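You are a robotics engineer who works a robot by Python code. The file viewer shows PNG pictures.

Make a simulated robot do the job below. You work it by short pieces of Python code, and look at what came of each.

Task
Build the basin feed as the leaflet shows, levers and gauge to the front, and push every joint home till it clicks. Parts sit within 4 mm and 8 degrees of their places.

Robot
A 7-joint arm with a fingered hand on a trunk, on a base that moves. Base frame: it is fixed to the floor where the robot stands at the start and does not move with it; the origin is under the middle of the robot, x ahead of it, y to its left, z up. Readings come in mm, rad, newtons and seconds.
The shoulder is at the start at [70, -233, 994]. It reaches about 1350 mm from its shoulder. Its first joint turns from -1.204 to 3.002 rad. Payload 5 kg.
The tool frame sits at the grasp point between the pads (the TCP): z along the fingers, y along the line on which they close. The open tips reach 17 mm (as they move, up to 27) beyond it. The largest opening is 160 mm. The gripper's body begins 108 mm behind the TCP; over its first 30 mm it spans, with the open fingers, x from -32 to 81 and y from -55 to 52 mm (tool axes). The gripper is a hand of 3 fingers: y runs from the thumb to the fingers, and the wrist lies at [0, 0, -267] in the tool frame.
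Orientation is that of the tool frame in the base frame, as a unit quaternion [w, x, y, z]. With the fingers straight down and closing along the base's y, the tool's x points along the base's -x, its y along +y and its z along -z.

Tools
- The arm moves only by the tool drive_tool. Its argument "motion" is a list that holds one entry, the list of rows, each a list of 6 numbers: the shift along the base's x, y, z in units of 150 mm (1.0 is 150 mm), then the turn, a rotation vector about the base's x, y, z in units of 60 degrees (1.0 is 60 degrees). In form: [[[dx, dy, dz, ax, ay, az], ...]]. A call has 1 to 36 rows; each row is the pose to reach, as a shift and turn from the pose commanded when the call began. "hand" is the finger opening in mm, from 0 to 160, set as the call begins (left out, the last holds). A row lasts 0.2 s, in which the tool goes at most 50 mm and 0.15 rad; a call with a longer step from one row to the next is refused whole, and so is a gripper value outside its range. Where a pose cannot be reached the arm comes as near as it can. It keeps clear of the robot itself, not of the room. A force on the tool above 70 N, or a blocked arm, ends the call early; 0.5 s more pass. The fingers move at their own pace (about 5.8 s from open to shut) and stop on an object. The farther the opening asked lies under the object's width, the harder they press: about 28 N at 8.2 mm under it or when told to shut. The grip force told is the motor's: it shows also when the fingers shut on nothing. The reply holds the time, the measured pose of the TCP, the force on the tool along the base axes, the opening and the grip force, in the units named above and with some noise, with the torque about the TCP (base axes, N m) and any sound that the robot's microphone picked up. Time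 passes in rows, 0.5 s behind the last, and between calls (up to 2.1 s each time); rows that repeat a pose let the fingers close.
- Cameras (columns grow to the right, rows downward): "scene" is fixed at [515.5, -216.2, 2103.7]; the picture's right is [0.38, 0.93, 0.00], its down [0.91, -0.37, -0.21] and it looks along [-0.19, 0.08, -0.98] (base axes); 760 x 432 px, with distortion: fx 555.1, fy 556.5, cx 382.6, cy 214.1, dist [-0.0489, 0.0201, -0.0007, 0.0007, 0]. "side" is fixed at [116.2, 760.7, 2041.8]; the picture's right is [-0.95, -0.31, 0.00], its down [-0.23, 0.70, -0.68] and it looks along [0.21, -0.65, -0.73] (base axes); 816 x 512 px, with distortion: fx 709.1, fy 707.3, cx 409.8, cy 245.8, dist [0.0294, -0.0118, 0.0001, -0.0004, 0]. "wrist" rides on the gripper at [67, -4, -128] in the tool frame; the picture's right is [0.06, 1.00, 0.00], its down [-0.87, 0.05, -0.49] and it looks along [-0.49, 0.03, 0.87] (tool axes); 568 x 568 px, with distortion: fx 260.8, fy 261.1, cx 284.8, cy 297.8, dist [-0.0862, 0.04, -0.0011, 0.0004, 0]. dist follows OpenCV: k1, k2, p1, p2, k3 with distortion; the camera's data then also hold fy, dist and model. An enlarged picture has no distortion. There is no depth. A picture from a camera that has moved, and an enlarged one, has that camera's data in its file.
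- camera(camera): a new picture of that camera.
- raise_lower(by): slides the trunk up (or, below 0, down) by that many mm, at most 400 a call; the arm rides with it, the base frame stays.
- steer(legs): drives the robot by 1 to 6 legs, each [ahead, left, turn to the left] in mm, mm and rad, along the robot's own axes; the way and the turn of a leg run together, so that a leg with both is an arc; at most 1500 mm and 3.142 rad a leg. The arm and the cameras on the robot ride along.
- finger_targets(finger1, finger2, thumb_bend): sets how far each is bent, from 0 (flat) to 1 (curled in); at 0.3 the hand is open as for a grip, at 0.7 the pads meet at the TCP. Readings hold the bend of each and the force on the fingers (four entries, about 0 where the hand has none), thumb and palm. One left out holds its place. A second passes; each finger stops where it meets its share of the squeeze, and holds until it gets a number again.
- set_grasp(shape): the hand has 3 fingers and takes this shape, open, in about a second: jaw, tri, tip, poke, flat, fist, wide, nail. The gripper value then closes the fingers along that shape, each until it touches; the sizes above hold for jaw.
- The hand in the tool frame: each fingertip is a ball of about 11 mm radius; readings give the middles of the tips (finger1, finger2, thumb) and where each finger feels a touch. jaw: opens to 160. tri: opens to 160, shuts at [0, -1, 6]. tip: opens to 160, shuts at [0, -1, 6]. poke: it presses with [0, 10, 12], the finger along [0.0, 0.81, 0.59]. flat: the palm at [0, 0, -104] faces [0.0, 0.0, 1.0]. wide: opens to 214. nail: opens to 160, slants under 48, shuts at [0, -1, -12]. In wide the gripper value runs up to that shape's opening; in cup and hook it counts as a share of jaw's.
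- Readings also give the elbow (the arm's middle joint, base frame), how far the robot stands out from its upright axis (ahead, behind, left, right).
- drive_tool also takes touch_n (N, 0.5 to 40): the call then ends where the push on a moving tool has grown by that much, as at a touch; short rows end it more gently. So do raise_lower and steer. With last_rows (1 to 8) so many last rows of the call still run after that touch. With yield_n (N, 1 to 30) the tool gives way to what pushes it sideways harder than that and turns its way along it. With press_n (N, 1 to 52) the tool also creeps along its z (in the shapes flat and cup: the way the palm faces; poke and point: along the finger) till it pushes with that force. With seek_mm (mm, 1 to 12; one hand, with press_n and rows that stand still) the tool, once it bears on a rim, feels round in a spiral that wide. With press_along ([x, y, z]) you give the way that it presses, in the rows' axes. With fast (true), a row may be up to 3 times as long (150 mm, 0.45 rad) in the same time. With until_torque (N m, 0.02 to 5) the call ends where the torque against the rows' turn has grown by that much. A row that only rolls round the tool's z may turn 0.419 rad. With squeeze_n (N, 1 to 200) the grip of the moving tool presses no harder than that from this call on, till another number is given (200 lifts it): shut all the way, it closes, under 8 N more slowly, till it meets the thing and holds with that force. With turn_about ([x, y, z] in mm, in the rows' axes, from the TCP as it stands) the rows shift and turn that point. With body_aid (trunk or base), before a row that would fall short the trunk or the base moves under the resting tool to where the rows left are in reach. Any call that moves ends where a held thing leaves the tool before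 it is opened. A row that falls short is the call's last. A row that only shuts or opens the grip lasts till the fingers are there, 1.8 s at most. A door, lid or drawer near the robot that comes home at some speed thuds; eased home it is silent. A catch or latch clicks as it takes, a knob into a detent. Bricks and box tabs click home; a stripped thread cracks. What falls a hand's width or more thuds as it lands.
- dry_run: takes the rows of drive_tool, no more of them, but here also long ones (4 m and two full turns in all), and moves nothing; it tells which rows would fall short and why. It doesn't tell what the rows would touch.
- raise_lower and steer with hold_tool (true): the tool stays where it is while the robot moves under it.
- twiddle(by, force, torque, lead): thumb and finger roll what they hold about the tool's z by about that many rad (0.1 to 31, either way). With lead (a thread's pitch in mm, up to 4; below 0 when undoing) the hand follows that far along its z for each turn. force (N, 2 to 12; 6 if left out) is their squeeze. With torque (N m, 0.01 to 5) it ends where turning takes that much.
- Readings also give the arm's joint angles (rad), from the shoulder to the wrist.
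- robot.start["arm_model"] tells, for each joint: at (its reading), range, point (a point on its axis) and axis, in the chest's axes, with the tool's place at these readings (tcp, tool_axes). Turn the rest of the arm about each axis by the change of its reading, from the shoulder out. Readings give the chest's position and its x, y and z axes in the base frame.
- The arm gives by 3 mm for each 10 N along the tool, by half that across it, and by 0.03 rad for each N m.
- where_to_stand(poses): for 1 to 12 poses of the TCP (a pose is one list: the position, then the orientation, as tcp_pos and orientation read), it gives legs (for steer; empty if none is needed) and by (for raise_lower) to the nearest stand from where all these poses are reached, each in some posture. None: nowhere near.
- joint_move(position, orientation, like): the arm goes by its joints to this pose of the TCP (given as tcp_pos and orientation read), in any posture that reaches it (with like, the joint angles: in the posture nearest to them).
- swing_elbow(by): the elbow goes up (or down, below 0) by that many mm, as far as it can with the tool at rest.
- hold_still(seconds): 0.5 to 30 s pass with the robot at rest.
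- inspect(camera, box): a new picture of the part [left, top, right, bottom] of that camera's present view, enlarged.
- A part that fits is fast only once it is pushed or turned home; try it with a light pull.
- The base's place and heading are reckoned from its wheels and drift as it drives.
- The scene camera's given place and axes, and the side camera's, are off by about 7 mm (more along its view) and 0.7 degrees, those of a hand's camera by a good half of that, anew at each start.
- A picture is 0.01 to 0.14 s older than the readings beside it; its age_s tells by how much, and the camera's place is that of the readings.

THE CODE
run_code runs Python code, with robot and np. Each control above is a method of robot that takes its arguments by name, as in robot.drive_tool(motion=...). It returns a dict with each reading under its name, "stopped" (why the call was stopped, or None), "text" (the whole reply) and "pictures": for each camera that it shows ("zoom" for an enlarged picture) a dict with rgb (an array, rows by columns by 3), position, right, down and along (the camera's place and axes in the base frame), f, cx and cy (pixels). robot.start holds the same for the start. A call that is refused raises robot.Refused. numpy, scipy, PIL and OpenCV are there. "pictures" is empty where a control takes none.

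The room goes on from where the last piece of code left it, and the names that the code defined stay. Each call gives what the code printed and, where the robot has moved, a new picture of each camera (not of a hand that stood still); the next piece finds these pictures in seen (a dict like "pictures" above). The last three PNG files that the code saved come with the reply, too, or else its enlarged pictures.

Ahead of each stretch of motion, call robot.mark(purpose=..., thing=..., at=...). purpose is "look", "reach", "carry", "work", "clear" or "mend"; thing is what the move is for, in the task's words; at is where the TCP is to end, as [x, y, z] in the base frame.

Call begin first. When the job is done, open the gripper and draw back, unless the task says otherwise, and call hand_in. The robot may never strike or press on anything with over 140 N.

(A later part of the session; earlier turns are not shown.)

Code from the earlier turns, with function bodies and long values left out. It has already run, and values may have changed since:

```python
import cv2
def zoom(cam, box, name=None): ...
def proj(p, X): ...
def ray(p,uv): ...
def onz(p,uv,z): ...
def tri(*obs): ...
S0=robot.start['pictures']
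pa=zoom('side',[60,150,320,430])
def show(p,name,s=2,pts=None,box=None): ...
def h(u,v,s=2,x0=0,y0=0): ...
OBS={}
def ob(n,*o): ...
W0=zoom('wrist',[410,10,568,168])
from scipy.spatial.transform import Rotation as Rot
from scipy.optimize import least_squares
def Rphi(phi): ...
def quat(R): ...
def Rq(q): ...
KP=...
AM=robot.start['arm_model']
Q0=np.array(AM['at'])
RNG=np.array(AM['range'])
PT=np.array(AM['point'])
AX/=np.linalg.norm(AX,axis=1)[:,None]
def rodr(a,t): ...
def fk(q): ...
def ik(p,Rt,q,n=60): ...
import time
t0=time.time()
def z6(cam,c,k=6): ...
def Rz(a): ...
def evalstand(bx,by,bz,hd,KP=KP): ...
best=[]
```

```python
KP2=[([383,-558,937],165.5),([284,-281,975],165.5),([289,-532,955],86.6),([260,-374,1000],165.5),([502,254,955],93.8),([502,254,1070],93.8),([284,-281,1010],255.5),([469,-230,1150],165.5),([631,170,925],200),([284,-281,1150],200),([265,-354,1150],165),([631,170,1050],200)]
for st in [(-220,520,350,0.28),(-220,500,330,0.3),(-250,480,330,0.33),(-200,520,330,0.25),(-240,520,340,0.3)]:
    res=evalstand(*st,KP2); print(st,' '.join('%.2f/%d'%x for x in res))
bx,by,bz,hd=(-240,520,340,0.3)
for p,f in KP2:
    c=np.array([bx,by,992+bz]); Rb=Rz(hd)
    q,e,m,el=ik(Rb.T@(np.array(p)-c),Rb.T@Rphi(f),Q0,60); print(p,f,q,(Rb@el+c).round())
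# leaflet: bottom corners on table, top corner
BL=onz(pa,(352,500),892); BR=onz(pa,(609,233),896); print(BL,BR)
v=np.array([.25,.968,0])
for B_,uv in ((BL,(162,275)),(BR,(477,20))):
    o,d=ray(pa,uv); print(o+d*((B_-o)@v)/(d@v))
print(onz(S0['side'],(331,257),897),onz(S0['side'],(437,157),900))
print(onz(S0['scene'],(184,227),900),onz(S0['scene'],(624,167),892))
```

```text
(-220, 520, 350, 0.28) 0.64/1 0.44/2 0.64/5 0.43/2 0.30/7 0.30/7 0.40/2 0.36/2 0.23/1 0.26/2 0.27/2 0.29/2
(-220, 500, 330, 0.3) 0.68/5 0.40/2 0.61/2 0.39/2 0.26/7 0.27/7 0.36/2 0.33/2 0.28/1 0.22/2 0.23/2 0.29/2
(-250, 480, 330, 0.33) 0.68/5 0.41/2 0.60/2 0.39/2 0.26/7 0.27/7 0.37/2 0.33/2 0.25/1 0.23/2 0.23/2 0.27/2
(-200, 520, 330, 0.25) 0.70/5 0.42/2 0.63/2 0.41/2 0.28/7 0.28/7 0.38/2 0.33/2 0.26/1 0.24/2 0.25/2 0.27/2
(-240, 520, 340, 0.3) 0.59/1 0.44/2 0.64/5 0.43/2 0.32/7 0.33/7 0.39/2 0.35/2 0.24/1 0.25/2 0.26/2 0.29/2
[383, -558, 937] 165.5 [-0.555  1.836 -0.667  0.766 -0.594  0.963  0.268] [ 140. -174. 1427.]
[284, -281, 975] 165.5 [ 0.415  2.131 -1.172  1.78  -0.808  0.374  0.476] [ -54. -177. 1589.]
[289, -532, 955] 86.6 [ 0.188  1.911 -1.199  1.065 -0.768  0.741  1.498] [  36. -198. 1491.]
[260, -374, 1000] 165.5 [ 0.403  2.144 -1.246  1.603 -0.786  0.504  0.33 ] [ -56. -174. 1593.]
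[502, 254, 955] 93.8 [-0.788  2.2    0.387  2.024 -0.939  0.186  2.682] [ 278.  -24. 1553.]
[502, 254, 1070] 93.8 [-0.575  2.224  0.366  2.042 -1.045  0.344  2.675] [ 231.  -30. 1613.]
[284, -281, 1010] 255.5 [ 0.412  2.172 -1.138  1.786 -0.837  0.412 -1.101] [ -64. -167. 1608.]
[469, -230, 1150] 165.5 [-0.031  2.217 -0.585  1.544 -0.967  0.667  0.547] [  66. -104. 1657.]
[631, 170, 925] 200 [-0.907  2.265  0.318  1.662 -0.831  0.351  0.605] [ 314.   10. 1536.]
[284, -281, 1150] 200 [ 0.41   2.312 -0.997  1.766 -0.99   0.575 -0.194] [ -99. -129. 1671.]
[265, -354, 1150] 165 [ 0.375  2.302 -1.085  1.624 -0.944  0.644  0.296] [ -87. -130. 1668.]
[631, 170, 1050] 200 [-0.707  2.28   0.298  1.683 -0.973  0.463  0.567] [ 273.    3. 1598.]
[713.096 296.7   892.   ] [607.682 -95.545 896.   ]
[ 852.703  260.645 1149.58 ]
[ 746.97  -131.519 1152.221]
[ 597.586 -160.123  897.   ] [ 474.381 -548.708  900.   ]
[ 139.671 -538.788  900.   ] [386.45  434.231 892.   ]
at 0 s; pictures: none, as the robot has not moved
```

```python
ob('i1',(W0,h(343,318))); ob('i2',(W0,h(564.5,429))); ob('i3',(W0,h(775.5,534))); ob('i4',(W0,h(977.5,635))); ob('r1',(W0,h(247,108)))
robot.mark(purpose='reach',thing='first insert',at=[414,-442,1030])
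r=robot.raise_lower(by=340); print(r['text'])
r=robot.steer(legs=[[-151,546,0.3]]); print(r['text']); st=r
```

```text
time: 4.5
tcp_pos: [560.0, -781.8, 1474.4]
orientation: [-0.001, -0.001, 1.0, 0.001]
ft_force: [-0.1, 0.9, 1.0]
torque: [0.0, 0.02, 0.01]
width: 159.8
grip_force: 0.0
shape: jaw
bend: [0.3, 0.3, 0.3]
finger forces: [0.0, 0.1, 0.0, 0.0, 0.0, 0.0]
fingertips: [[14.9, 90.8, 6.7], [-14.5, 90.1, 6.6], [0.0, -91.6, 5.3]]
joint angles: [-0.14, 2.552, -0.204, 1.342, -1.463, 1.026, -0.202]
elbow: [168.9, -550.1, 1785.7]
trunk travel left (down, up): [-724.0, 216.0]
robot x, y, heading: [3.6, -2.7, -0.002]
stands out: [634.0, 280.0, 280.0, 888.0]
chest position: [4.4, -6.9, 1332.5]
chest axes: [[1.0, 0.0, -0.0027], [0.0, 1.0, 0.0056], [0.0027, -0.0056, 1.0]]
time: 8.2
tcp_pos: [539.5, -63.6, 1477.0]
orientation: [0.0, -0.153, 0.988, -0.001]
ft_force: [0.2, 0.0, -0.3]
torque: [0.01, -0.03, 0.0]
width: 159.9
grip_force: 0.1
shape: jaw
bend: [0.3, 0.3, 0.3]
finger forces: [0.0, 0.1, 0.0, 0.1, 0.0, 0.1]
fingertips: [[14.9, 89.1, 6.5], [-15.2, 89.7, 5.9], [0.0, -91.6, 5.3]]
joint angles: [-0.138, 2.553, -0.204, 1.342, -1.464, 1.028, -0.204]
elbow: [97.0, 40.4, 1790.5]
trunk travel left (down, up): [-724.0, 216.0]
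robot x, y, heading: [-230.7, 513.9, 0.31]
stands out: [633.0, 280.0, 280.0, 887.0]
chest position: [-226.3, 506.5, 1334.3]
chest axes: [[0.9526, 0.3043, -0.0025], [-0.3042, 0.9526, 0.0051], [0.0039, -0.0041, 1.0]]
at 8 s; pictures: scene, wrist, side
```

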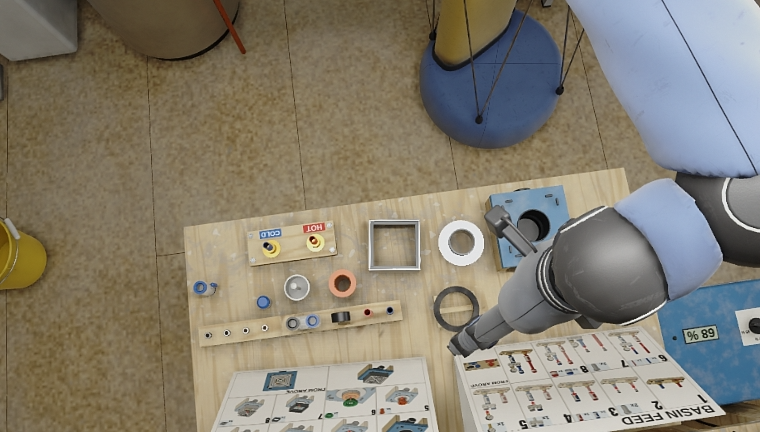

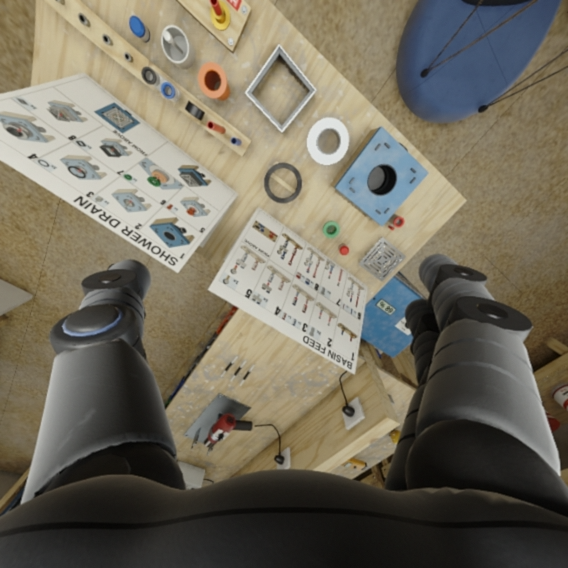

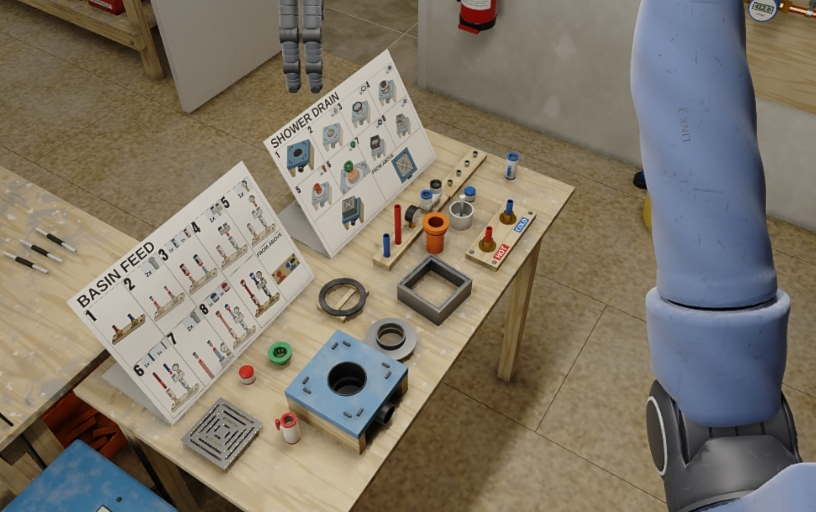

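```python
W1=z6('wrist',(110,55),5); W2=z6('wrist',(205,70),4); W3=z6('wrist',(370,240),5)
show(W1,'a.png');show(W2,'b.png');show(W3,'c.png')
def camR(p): return np.stack([p['right'],p['down'],p['along']],1)
for p,s in ((W0,robot.start),(W1,st),(W2,st),(W3,st),(seen['wrist'],st)):
    R=Rq(s['orientation']); print(p['position'],R.T@(p['position']-np.array(s['tcp_pos'])),(R.T@camR(p)).T.ravel())
print(st['orientation'],st['tcp_pos'])
```

```text
[ 492.6 -787.6 1264.4] [  67.512   -5.865 -130.   ] [ 0.062  0.998 -0.002 -0.869  0.054 -0.491 -0.49   0.032  0.871]
[ 476.4  -88.8 1604.6] [  67.806   -5.186 -127.569] [ 0.064  0.998 -0.001 -0.869  0.055 -0.491 -0.49   0.032  0.871]
[ 476.4  -88.8 1604.6] [  67.806   -5.186 -127.569] [ 0.064  0.998 -0.001 -0.869  0.055 -0.491 -0.49   0.032  0.871]
[ 476.4  -88.8 1604.6] [  67.806   -5.186 -127.569] [ 0.064  0.998 -0.001 -0.869  0.055 -0.491 -0.49   0.032  0.871]
[ 476.4  -88.8 1604.6] [  67.806   -5.186 -127.569] [ 0.064  0.998 -0.001 -0.869  0.055 -0.491 -0.49   0.032  0.871]
[0.0, -0.153, 0.988, -0.001] [539.5, -63.6, 1477.0]
at 8 s; pictures: a.png, b.png, c.png
```

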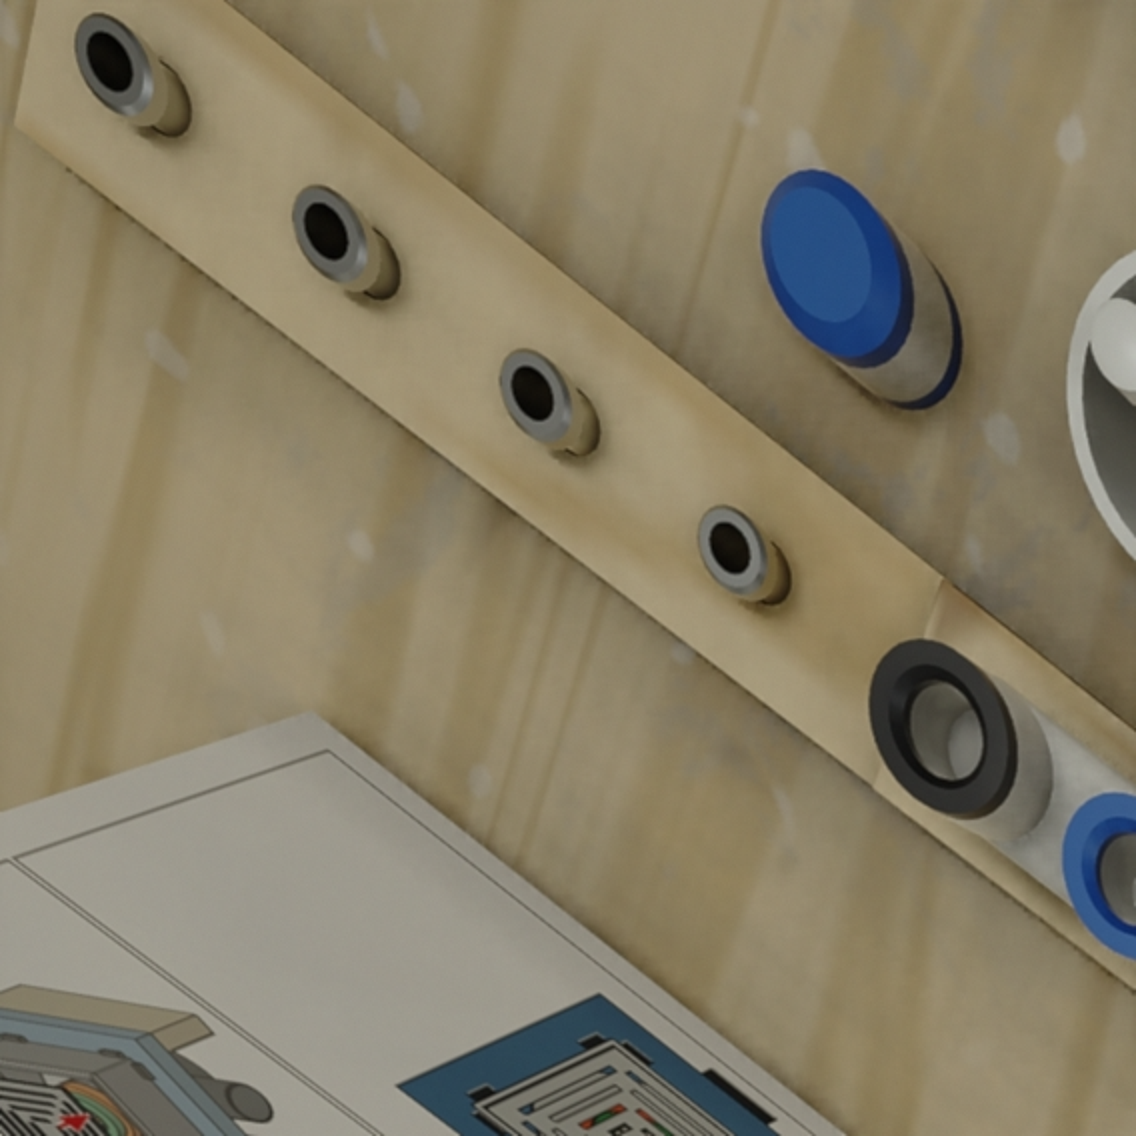

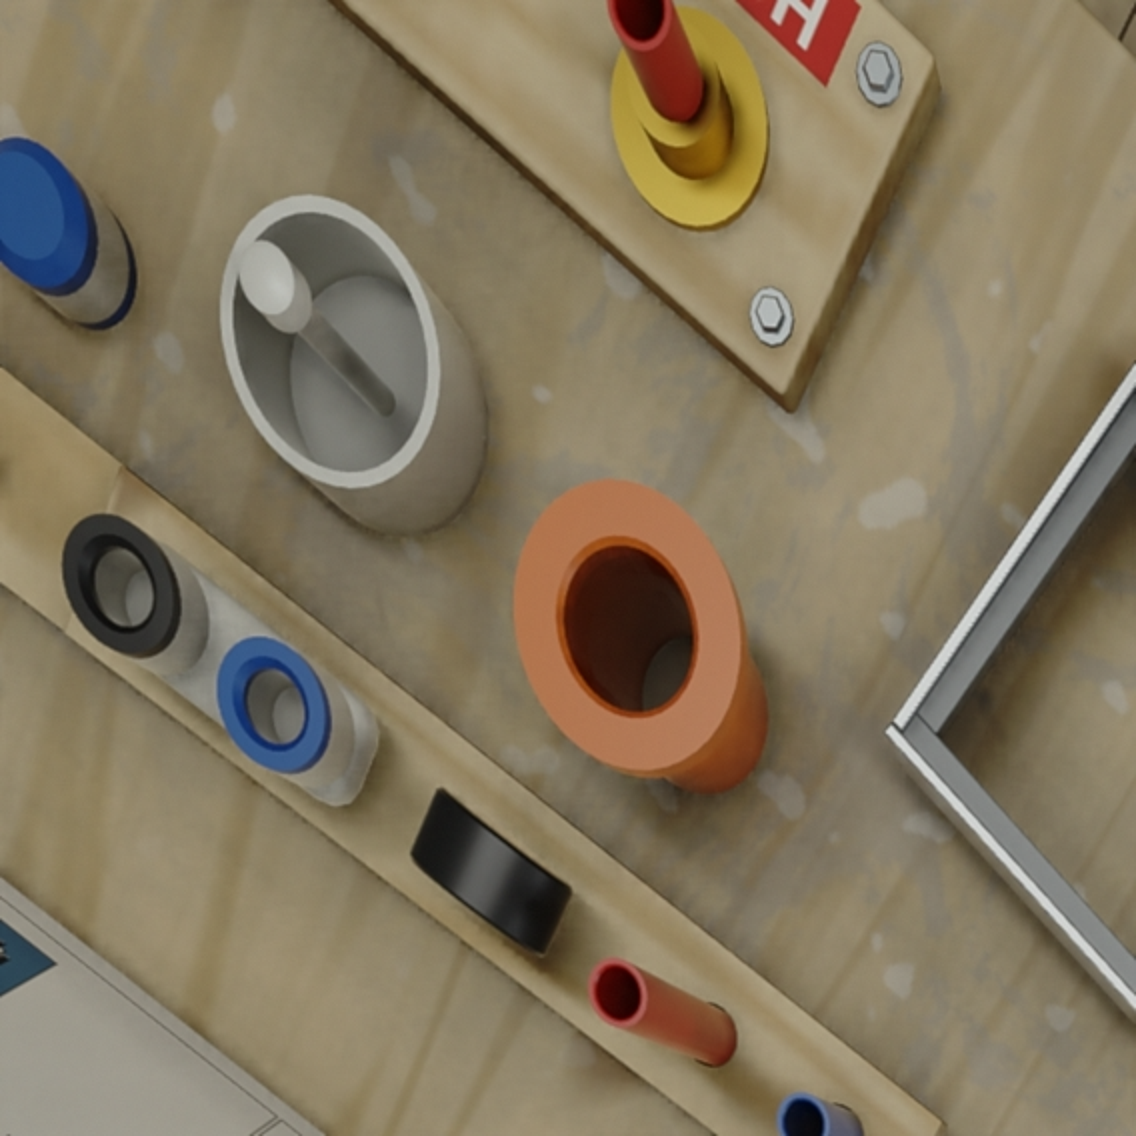

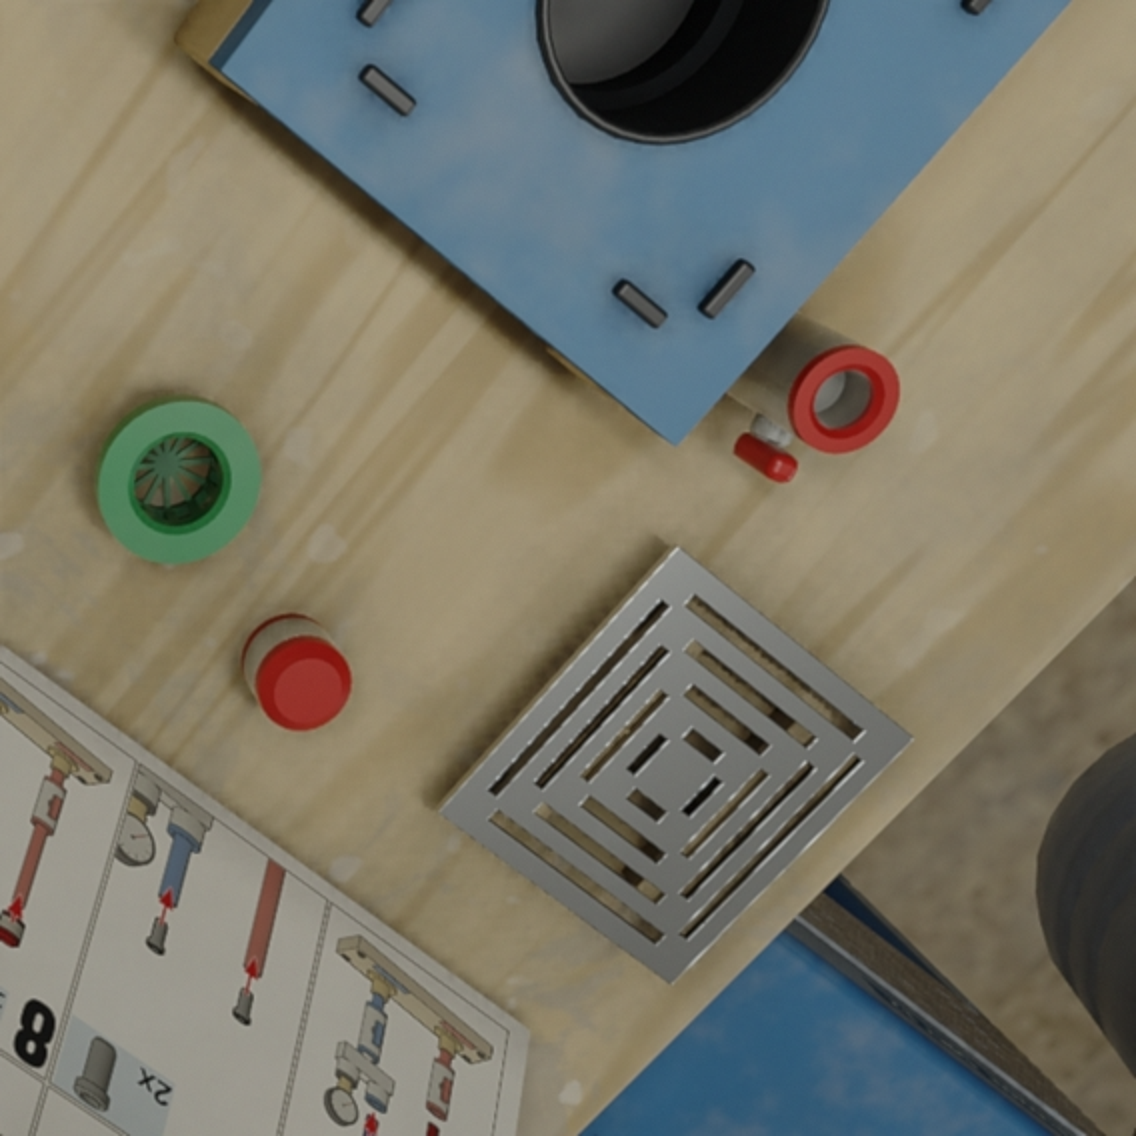

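```python
for n,uv in dict(i1=(109,61),i2=(326,231),i3=(532.5,392.5),i4=(729.5,547),bc=(820,254),mk=(942.5,726)).items(): ob(n,(W1,h(*uv)))
for n,uv in dict(mb=(273,703),hl3=(827,86),rp=(618,993),t3=(223,113)).items(): ob(n,(W2,h(*uv)))
for n,uv in dict(rv=(847,400),bx=(678,445),g1=(679,547),g2=(442,811),rc=(305,689),t1=(325,544),t2=(345,867)).items(): ob(n,(W3,h(*uv)))
def camname(p):
    if np.allclose(p['position'],S0['scene']['position']): return 'scene'
    if np.allclose(p['position'],S0['side']['position']): return 'side'
    return 'wrist'
def pkey(p): return tuple(np.round(p['position'],1))
CAL={'scene':np.zeros(6),'side':np.zeros(6),'wrist':np.zeros(6)}; PC={}
def rv(v): return cv2.Rodrigues(np.array(v,float))[0]
def orth(R):
    U,_,V=np.linalg.svd(R); return U@V
def cpose(p,CAL_=None,PC_=None):
    CAL_=CAL if CAL_ is None else CAL_; PC_=PC if PC_ is None else PC_
    if '_R' not in p: p['_R']=orth(camR(p)); p['_n']=camname(p); p['_k']=p.get('key',pkey(p))
    c=CAL_[p['_n']]; R=p['_R']; o=p['position']+R@c[:3]; R=R@rv(c[3:])
    if p['_n']=='wrist' and p['_k'] in PC_:
        d=PC_[p['_k']]; o=o+d[:3]; R=rv(d[3:])@R
    return o,R
def C(p):
    o,R=cpose(p); q={k:v for k,v in p.items() if k[0]!='_'}; q.update(position=o,right=R[:,0],down=R[:,1],along=R[:,2]); return q
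LEVEL=[(['hot','cold'],.1),(['hl1','hl2','hl3','hl4','cl1','cl2','cl3','cl4'],.05),(['i1','i2','i3','i4'],.1),(['bv','rv'],.15),(['bc','rc'],.3),(['t1','t2','t3','t4','t5'],.1),(['r2','r3','r4'],.2),(['g1','g2'],.2)]
VERT=[('hot','hotfl'),('cold','coldfl')]
WEAK={'t1':3,'t2':3,'t3':3,'t4':3,'t5':3,'bvl':3,'rvl':3,'knob':3,'r1':2,'r2':2,'r3':2,'r4':2,'bc':2,'rc':2,'g1':2,'g2':2,'bx':2}
P={}; EXTRA=[]
def BA(verbose=True):
    global CAL,PC
    names=list(OBS); pics={}
    for n in names:
        for p,uv in OBS[n]: cpose(p); pics[id(p)]=p
    keys=sorted({p['_k'] for p in pics.values() if p['_n']=='wrist'},key=str)
    x0=np.r_[CAL['scene'],CAL['side'],CAL['wrist'],np.concatenate([PC.get(k,np.zeros(6)) for k in keys]),np.concatenate([P[n] if n in P else tri(*[(C(p),uv) for p,uv in OBS[n]])[0] for n in names])]
    def unpack(x):
        return {'scene':x[:6],'side':x[6:12],'wrist':x[12:18]},{k:x[18+6*i:24+6*i] for i,k in enumerate(keys)},dict(zip(names,x[18+6*len(keys):].reshape(-1,3)))
    def f(x,rep=False):
        cal,pc,pt=unpack(x); r=[]; cp={i:cpose(p,cal,pc) for i,p in pics.items()}
        for n in names:
            for p,uv in OBS[n]:
                o,R=cp[id(p)]; d=(pt[n]-o)@R
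                sig=np.hypot(0.4,0.06*p['f']/d[2])*WEAK.get(n,1)
                e=np.array([p['f']*d[0]/d[2]+p['cx']-uv[0],p['f']*d[1]/d[2]+p['cy']-uv[1]])/sig; r.append(e)
                if rep and abs(e).max()>2.5: print('  outlier',n,p['_n'],p['_k'] if p['_n']=='wrist' else '',e*sig)
        for c in ('scene','side'): r.append(cal[c]/np.array([9,9,12,.01,.01,.01]))
        r.append(cal['wrist']/np.array([2.5,2.5,3.5,.005,.005,.005]))
        for k in keys: r.append(pc[k]/(np.array([10,10,1,.002,.002,.01]) if k==W0['_k'] else np.array([.6,.6,.6,.0015,.0015,.0015])))
        for g,s in LEVEL:
            z=np.array([pt[n][2] for n in g]); r.append((z-z.mean())/s)
        for a,b in VERT: r.append((pt[a]-pt[b])[:2]/.2)
        for fn in EXTRA: r.append(fn(cal,pc,pt))
        return np.concatenate(r)
    xs=np.r_[np.tile([1,1,1,.001,.001,.001],3+len(keys)),np.ones(3*len(names))]
    s=least_squares(f,x0,x_scale=xs,loss='soft_l1',f_scale=2,max_nfev=30)
    CAL,PC,pt=unpack(s.x); P.update(pt)
    if verbose:
        rr=f(s.x,True); print('rms',np.sqrt((rr**2).mean()))
        for c in CAL: print(c,CAL[c][:3],CAL[c][3:]*1000)
        for k in keys[-6:]: print(k,PC[k][:3],PC[k][3:]*1000)
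BA()
for n in P: print(n,P[n].round(1))
```

```text
outlier hl3 wrist (np.float64(476.4), np.float64(-88.8), np.float64(1604.6)) [ 0.27  -1.347]
  outlier i1 scene  [-11.816   7.113]
  outlier i1 side  [ 5.333 16.568]
  outlier i2 scene  [-12.359   4.941]
  outlier i2 side  [ 7.284 18.37 ]
  outlier i2 wrist (np.float64(492.6), np.float64(-787.6), np.float64(1264.4)) [ 0.319 -3.502]
  outlier i2 wrist (np.float64(476.4), np.float64(-88.8), np.float64(1604.6)) [ 0.316 -2.285]
  outlier i3 scene  [-10.245   6.913]
  outlier i3 side  [ 4.833 18.523]
  outlier i4 scene  [-9.264  7.003]
  outlier i4 side  [ 4.194 18.986]
  outlier i4 wrist (np.float64(476.4), np.float64(-88.8), np.float64(1604.6)) [1.289 1.481]
  outlier bvl scene  [ 2.313 -4.449]
  outlier bvl side  [-1.55  -8.319]
  outlier mk scene  [ 1.134 -0.204]
  outlier mk wrist (np.float64(476.4), np.float64(-88.8), np.float64(1604.6)) [-2.318 -0.29 ]
  outlier mb wrist (np.float64(476.4), np.float64(-88.8), np.float64(1604.6)) [-1.16  -0.114]
  outlier r1 side  [ 6.316 30.467]
  outlier knob side  [-0.469 -3.664]
rms 7.032050921574529
scene [11.252 -1.83  -4.861] [ -2.97  -12.196   1.658]
side [-7.429 -7.546  4.062] [-5.43   2.745  5.75 ]
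wrist [  9.579   3.    -10.652] [-0.156  4.559  6.459]
(np.float64(476.4), np.float64(-88.8), np.float64(1604.6)) [-0.564 -1.504  3.522] [ 1.261  1.216 -2.069]
(np.float64(492.6), np.float64(-787.6), np.float64(1264.4)) [ 3.134 11.278  0.797] [ 3.617 -0.753 -0.264]
hot [ 285.4 -284.4  963. ]
cold [ 260.9 -378.5  963. ]
hotfl [ 285.4 -284.3  911.4]
coldfl [ 260.9 -378.4  911.1]
hl1 [ 238. -297.  908.]
hl2 [ 250.2 -250.   908. ]
hl3 [ 267.  -254.3  908. ]
hl4 [ 254.7 -301.4  908. ]
cl1 [ 213.5 -391.2  908. ]
cl2 [ 225.7 -344.2  908. ]
cl3 [ 242.5 -348.6  908. ]
cl4 [ 230.4 -395.5  908. ]
i1 [ 383.7 -577.2  902.8]
i2 [ 393.3 -537.   902.7]
i3 [ 404.6 -496.5  902.9]
i4 [ 415.1 -456.1  903. ]
bv [ 289.5 -539.9  954.9]
bvl [ 291.2 -514.5  946.3]
bc [ 363.8 -433.   922.1]
mk [ 432.5 -383.4  964.8]
mb [ 442.6 -344.1  964.7]
r1 [ 355.3 -592.2  883. ]
r2 [ 403.6 -409.8  912.2]
r3 [ 468.2 -161.   912.2]
r4 [ 509.1 -171.5  912.2]
rp [ 471.6 -232.6 1020.3]
bp [ 482.8 -189.9  972.2]
or [ 396.  -259.   973.3]
cup [ 363.2 -353.8  931.1]
knob [ 363.2 -353.1  973.3]
rv [506.1 251.3 955. ]
rvl [528.5 252.7 940.9]
rc [634.7 166.8 922.4]
bx [530.8 209.6 968.1]
g1 [561.  251.1 910.4]
g2 [657.5 226.1 910.5]
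t1 [599.8 162.4 891.8]
t2 [689.4 215.8 891. ]
t3 [ 322.8 -401.6  891.8]
t4 [ 309.1 -447.7  892.7]
t5 [ 317.5 -565.9  891.8]
at 8 s; pictures: none, as the robot has not moved
```

```python
for n in ['i1','i2','i3','i4','r1']:
    print(n,[onz(p,uv,929 if n!='r1' else 916).round(1) for p,uv in OBS[n]])
print(W0['rgb'].shape, proj(S0['wrist'],[tri(*OBS[n][:2])[0] for n in ['i1','i2','i3','i4']]))
print([onz(S0['wrist'],uv,929) for uv in [(457,54),(487,70),(517,84),(548,97)]])
```

```text
i1 [array([ 385.4, -557.5,  929. ]), array([ 381.9, -561.6,  929. ]), array([ 394.5, -622. ,  929. ]), array([ 399.7, -564. ,  929. ])]
i2 [array([ 395.5, -518.7,  929. ]), array([ 392. , -522.2,  929. ]), array([ 403.9, -586. ,  929. ]), array([ 409.4, -525.6,  929. ])]
i3 [array([ 405.5, -480. ,  929. ]), array([ 402. , -482.5,  929. ]), array([ 413.1, -550.1,  929. ]), array([ 419. , -487.3,  929. ])]
i4 [array([ 415.6, -441.2,  929. ]), array([ 411.8, -442.6,  929. ]), array([ 422.5, -514.2,  929. ]), array([ 428.7, -449.1,  929. ])]
r1 [array([ 359.7, -573.7,  916. ]), array([ 355.2, -577.7,  916. ]), array([ 370.5, -637.4,  916. ])]
(568, 568, 3) [[533.074  38.146]
 [568.137  53.63 ]
 [602.39   67.845]
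 [637.489  80.557]]
[array([ 393.588, -622.104,  929.   ]), array([ 403.698, -586.961,  929.   ]), array([ 413.079, -551.298,  929.   ]), array([ 422.44 , -514.164,  929.   ])]
at 8 s; pictures: none, as the robot has not moved
```

```python
_ls=least_squares
def least_squares(f,x0,**k):
    k2=dict(k); k2['loss']='linear'; s=_ls(f,x0,**k2)
    return s
BA()
for n in P: print(n,P[n].round(1))
```

```text
rms 0.45930864212239514
scene [ 4.343  5.907 -4.223] [ -4.51  -16.328  -1.905]
side [-2.883  3.432 -0.456] [-5.189  1.046  1.506]
wrist [ 0.105 -0.778 -1.037] [5.132 3.066 3.968]
(np.float64(476.4), np.float64(-88.8), np.float64(1604.6)) [-0.075 -0.054  0.032] [ 0.259  0.668 -0.3  ]
(np.float64(492.6), np.float64(-787.6), np.float64(1264.4)) [ 9.357  8.625 -0.076] [-0.112 -0.128  5.509]
hot [ 284.5 -301.   932.7]
cold [ 259.7 -397.6  932.7]
hotfl [ 284.4 -301.   879.7]
coldfl [ 259.7 -397.6  879.4]
hl1 [ 235.9 -314.3  876.2]
hl2 [ 248.2 -266.   876.3]
hl3 [ 265.3 -270.4  876.3]
hl4 [ 253.  -318.7  876.2]
cl1 [ 211.2 -411.   876.3]
cl2 [ 223.5 -362.7  876.2]
cl3 [ 240.7 -367.2  876.3]
cl4 [ 228.5 -415.3  876.3]
i1 [ 387.5 -591.   887.9]
i2 [ 397.9 -550.3  888. ]
i3 [ 408.2 -509.7  888. ]
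i4 [ 418.5 -469.1  888. ]
bv [ 289.6 -563.3  923.8]
bvl [ 291.  -540.1  908.6]
bc [ 364.9 -453.9  890.1]
mk [ 435.4 -401.9  934.3]
mb [ 445.7 -361.5  934.2]
r1 [ 360.4 -608.6  873.4]
r2 [ 406.2 -429.7  879.3]
r3 [ 471.3 -174.2  879.3]
r4 [ 513.3 -184.6  879.3]
rp [ 475.1 -246.8  991.4]
bp [ 486.3 -203.2  941.9]
or [ 397.6 -274.4  943.2]
cup [ 364.4 -371.9  899.8]
knob [ 364.4 -372.   940.4]
rv [508.3 248.8 923.7]
rvl [531.3 250.3 908.8]
rc [640.4 162.7 890.2]
bx [533.8 206.2 937.4]
g1 [564.4 248.7 878.1]
g2 [663.3 223.5 878.1]
t1 [604.8 158.  857.9]
t2 [696.1 213.1 858. ]
t3 [ 322.7 -422.4  857.9]
t4 [ 309.2 -469.9  857.9]
t5 [ 318.3 -591.1  857.9]
at 8 s; pictures: none, as the robot has not moved
```

```python
def tcp(): return np.array(st['tcp_pos'],float)
def Rnow(): return Rq(st['orientation'])
def phinow():
    R=Rnow(); return np.degrees(np.arctan2(R[1,0],R[0,0]))%360
def brief(r):
    R=Rq(r['orientation'])
    print('t',r['time'],'tcp',r['tcp_pos'],'phi %.1f'%(np.degrees(np.arctan2(R[1,0],R[0,0]))%360),'tilt',(R[:2,2]*1000).round(),'F',r['ft_force'],'T',r['torque'],'w',r['width'],'g',r['grip_force'],'stop',r['stopped'])
    print('   tips',r['fingertips'],'ff',r['finger forces'],'q',r['joint angles'])
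    known={'stopped','text','time','tcp_pos','orientation','ft_force','torque','width','grip_force','shape','bend','finger forces','fingertips','joint angles','elbow','trunk travel left (down, up)','robot x, y, heading','stands out','chest position','chest axes','pictures'}
    for k in r:
        if k not in known: print('   ',k,':',r[k])
LOG=[]
def drive(rows,**k):
    global st
    r=robot.drive_tool(motion=[[[float(x) for x in row] for row in rows]],**k); st=r; LOG.append({a:b for a,b in r.items() if a!='pictures'}); brief(r); return r
def mkrows(way,phi=None,step=42,nmin=0,rad=40,turn=(0,1),dphi=None,level=True,acc=14):
    """smooth path through the way points (absolute), corners rounded, eased at both ends"""
    p0=tcp(); pts=[p0]+[np.array(w,float) for w in way]; path=[pts[0]]
    for i in range(1,len(pts)-1):
        a,b,c=pts[i-1],pts[i],pts[i+1]; la,lc=np.linalg.norm(b-a),np.linalg.norm(c-b)
        r_=rad[i-1] if hasattr(rad,'__len__') else rad
        ra=min(r_,la*(.9 if i==1 else .5)); rc=min(r_,lc*(.95 if i==len(pts)-2 else .5))
        s,e=b+(a-b)*ra/la,b+(c-b)*rc/lc
        path+=[(1-t)**2*s+2*t*(1-t)*b+t*t*e for t in np.linspace(0,1,15)]
    path.append(pts[-1]); path=np.array(path); L=np.r_[0,np.cumsum(np.linalg.norm(np.diff(path,axis=0),axis=1)+1e-9)]
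    f0=phinow()
    if dphi is None: dphi=0 if phi is None else (phi-f0+180)%360-180
    tilt=Rot.from_matrix(Rphi(f0)@Rnow().T).as_rotvec() if level else np.zeros(3)
    for n in range(max(nmin,1),37):
        w=np.minimum(np.minimum(np.arange(n)+.6,n-np.arange(n)-.4),max(step/acc,1)); s=np.cumsum(w)/w.sum()
        tt=np.clip((s-turn[0])/(turn[1]-turn[0]),0,1)
        if (w/w.sum()*L[-1]).max()<=min(step,acc*w.max())+1e-6 and np.abs(np.diff(np.r_[0,tt])).max()*abs(np.radians(dphi))<=0.145: break
    rows=[]
    for si,ti in zip(s,tt):
        p=np.array([np.interp(si*L[-1],L,path[:,j]) for j in range(3)])
        Rr=Rot.from_rotvec([0,0,np.radians(dphi)*ti])*Rot.from_rotvec(tilt*ti)
        rows.append(np.r_[(p-p0)/150,Rr.as_rotvec()/np.radians(60)])
    return rows
def dry(rows): print(len(rows),robot.dry_run(motion=[[[float(x) for x in r] for r in rows]])['text'])
def lin(d,n,rot=(0,0,0)): return [np.r_[np.array(d,float)/150,np.array(rot,float)/60]*(i+1)/n for i in range(n)]
tgt=P['i4']+[0,0,75]-Rphi(192)@[0,4,0]
rows=mkrows([tgt+[10,40,130],tgt],phi=192,nmin=24,rad=120); dry(rows)
robot.mark(purpose='reach',thing='first insert',at=tgt.round().tolist())
drive(rows,hand=18)
```

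```text
24 every row is in reach
fingertips at the last pose, as now bent (base frame): [[383.0, -387.0, 958.0], [413.0, -381.0, 958.0], [436.0, -562.0, 959.0]]
t 13.3 tcp [419.4, -472.8, 961.5] phi 192.4 tilt [-7.  5.] F [-0.2, 0.7, -0.2] T [0.03, 0.03, 0.03] w 17.8 g 0.1 stop None
   tips [[15.2, 19.3, 6.7], [-15.2, 18.9, 7.0], [0.7, -21.8, 3.9]] ff [0.0, 0.0, 0.0, 0.0, 0.1, 0.0] q [-0.002, 1.895, -0.817, 1.093, -0.949, 0.644, -0.312]
    joints allow a turn about the tool's z of : [3.665, -4.189]
at 13 s; pictures: scene, wrist, side
```

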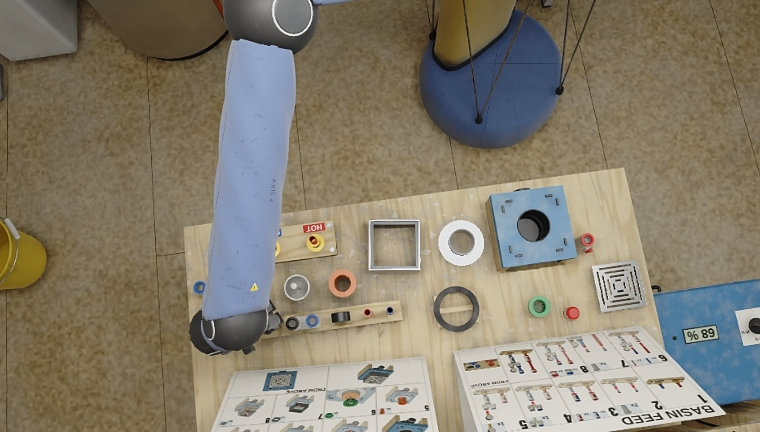

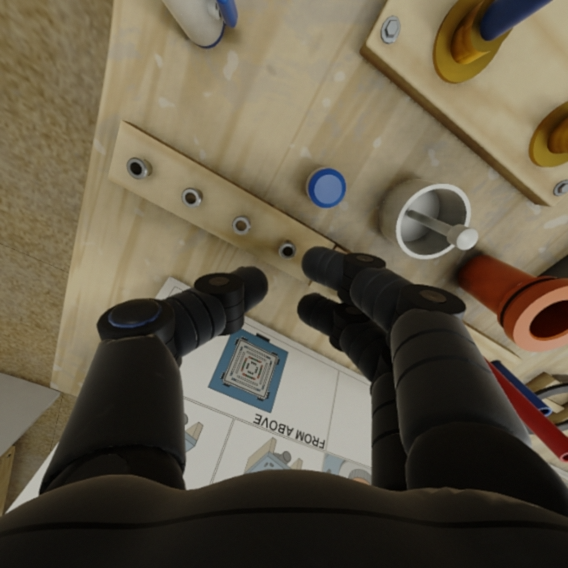

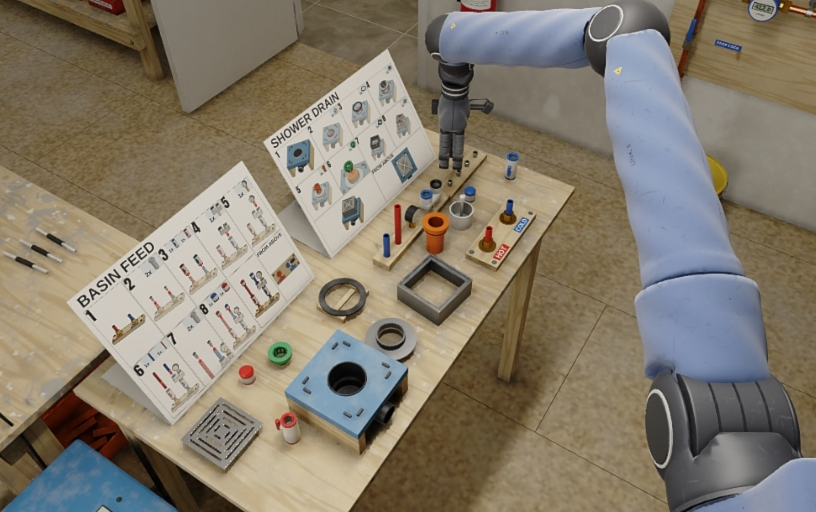

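```python
def zat(cam,X,k=6):
    p=seen['wrist'] if cam=='wrist' else S0[cam]
    if cam=='wrist': p=robot.camera(camera='wrist')['pictures']['wrist']
    q=z6(cam,proj(C(p),X)[0],k); q['st']={a:b for a,b in st.items() if a!='pictures'}; return q
W4=z6('wrist',(165,165),4); W5=z6('wrist',(285,215),4); B5=zat('side',tcp()+[0,0,0])
nm=['i1','i2','i3','i4','r1','bc']
show(W4,'a.png',pts=proj(C(W4),[P[n] for n in nm])); show(W5,'b.png',pts=proj(C(W5),[P[n] for n in nm]))
def tips(): return tcp()+np.array(st['fingertips'])@Rnow().T
show(B5,'c.png',pts=proj(C(B5),tips()))
p=W4;R=Rnow(); print(p['position'],R.T@(p['position']-tcp()),(R.T@camR(p)).T.ravel())
```

```text
[ 355.4 -492.3 1090.2] [  67.378   -4.45  -128.376] [ 0.059  0.998  0.002 -0.869  0.052 -0.492 -0.491  0.028  0.871]
at 13 s; pictures: a.png, b.png, c.png
```

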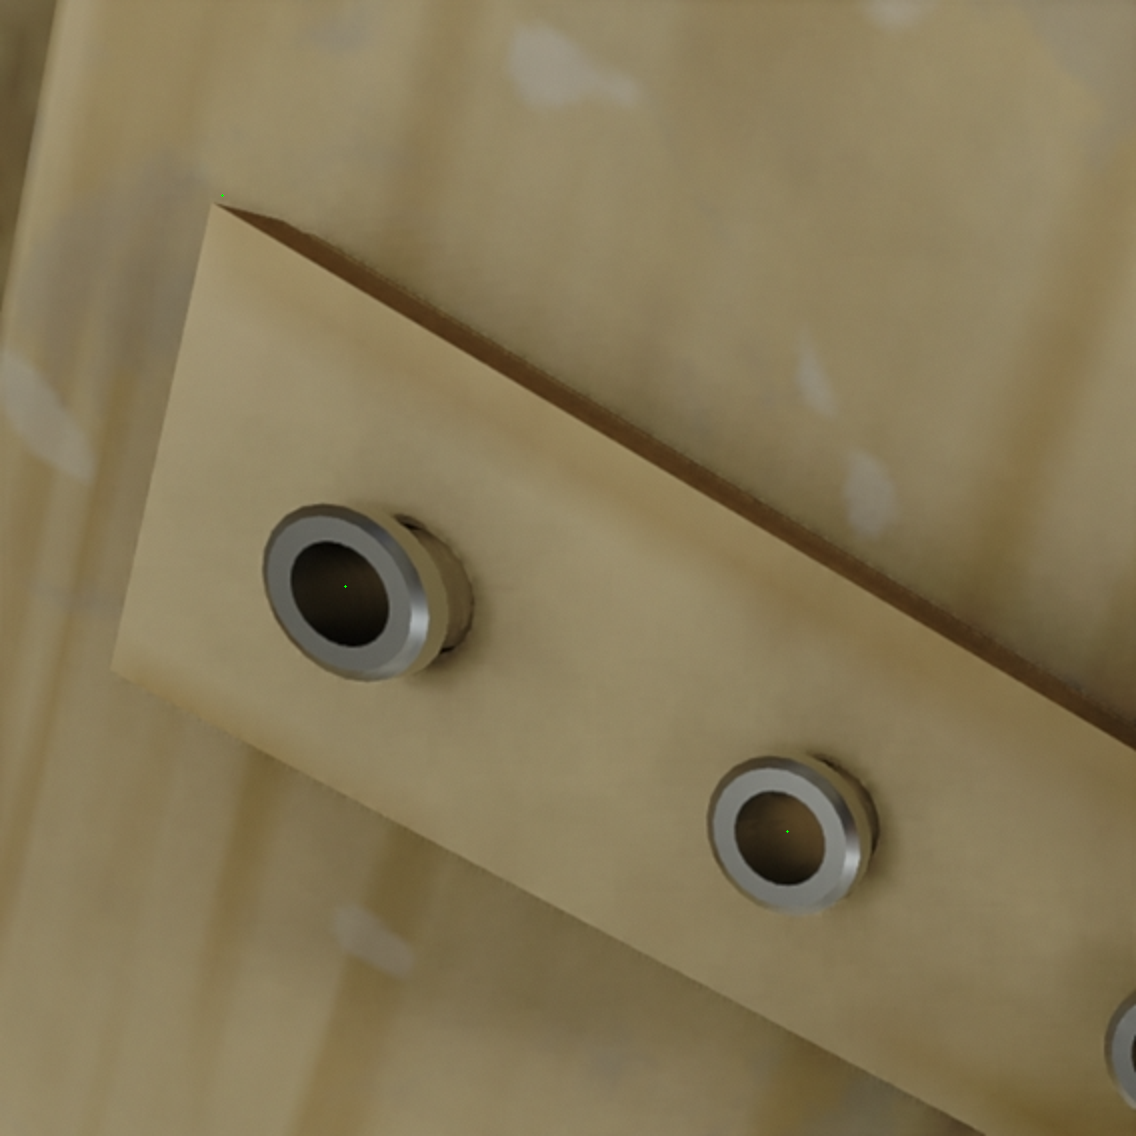

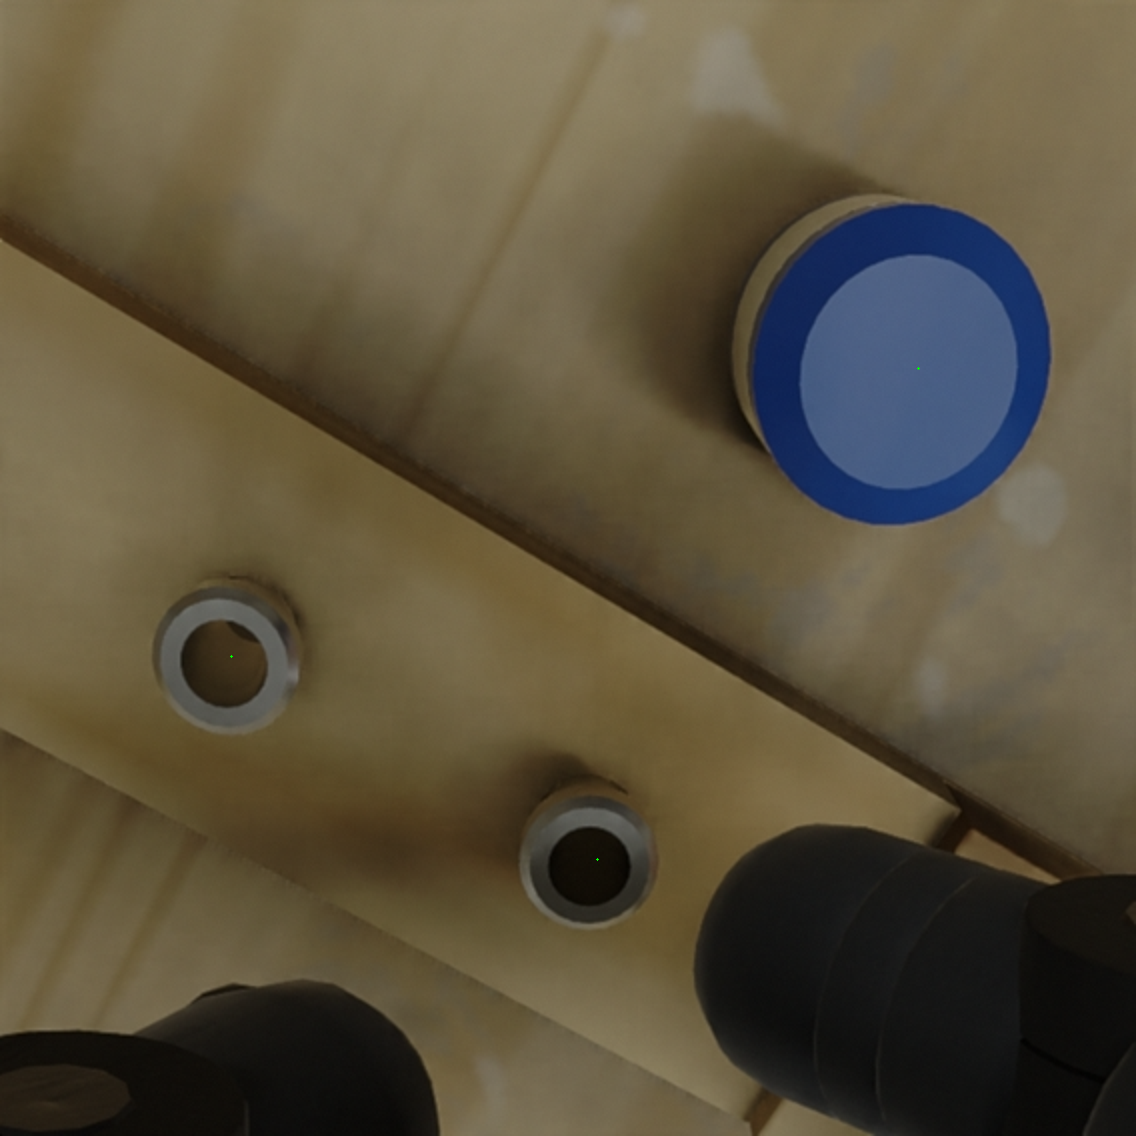

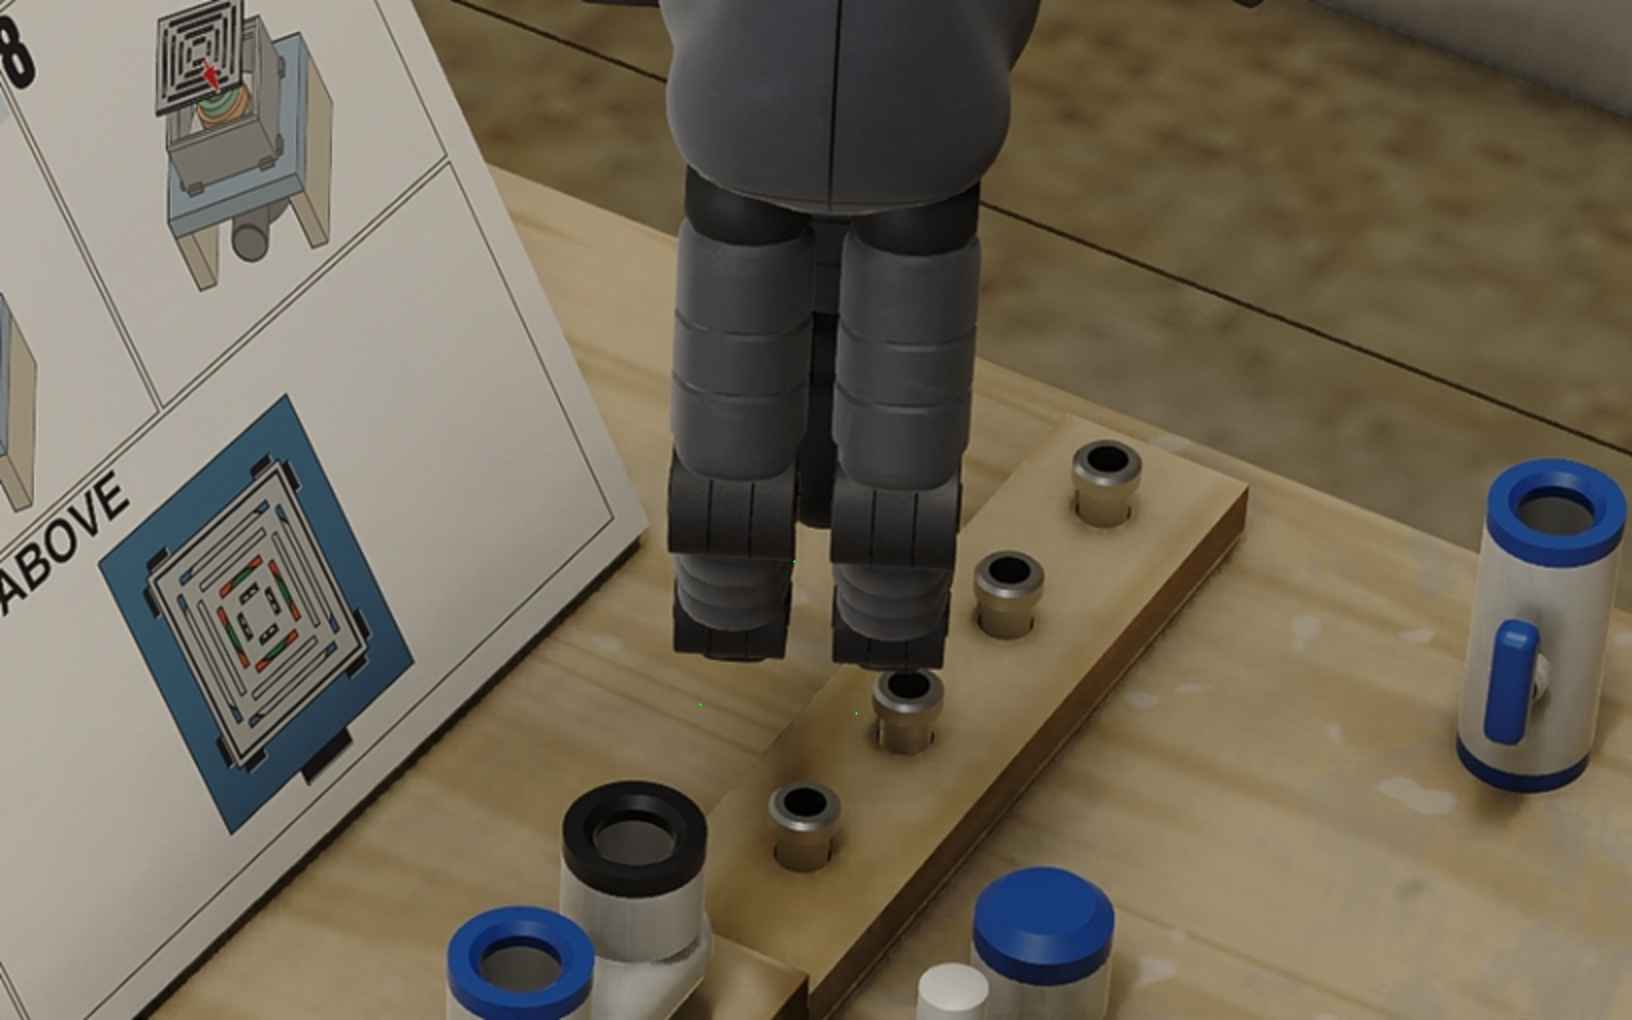

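```python
for c in ('side','scene'):
    for p in (S0[c],seen[c]): print(p['position'],camR(p).T.ravel())
print(B5['position'],camR(B5).T.ravel(),camname(B5))
for c in ('side','scene'):
    dR=orth(camR(seen[c]))@orth(camR(S0[c])).T; print(Rot.from_matrix(dR).as_rotvec()*1000, seen[c]['position']-dR@S0[c]['position'])
```

```text
[ 116.2  760.7 2041.8] [-0.95  -0.311  0.    -0.229  0.698 -0.679  0.211 -0.645 -0.734]
[ 116.2  760.6 2041.8] [-0.95  -0.311  0.    -0.229  0.698 -0.679  0.211 -0.645 -0.734]
[ 515.5 -216.2 2103.7] [ 0.379  0.925  0.     0.905 -0.371 -0.207 -0.192  0.079 -0.978]
[ 515.5 -216.2 2103.7] [ 0.379  0.925  0.     0.905 -0.371 -0.207 -0.192  0.079 -0.978]
[ 116.2  760.6 2041.8] [-0.95  -0.311  0.    -0.229  0.698 -0.679  0.211 -0.645 -0.734] wrist
[0. 0. 0.] [-0.  -0.1  0. ]
[0. 0. 0.] [-0. -0. -0.]
at 13 s; pictures: none, as the robot has not moved
```

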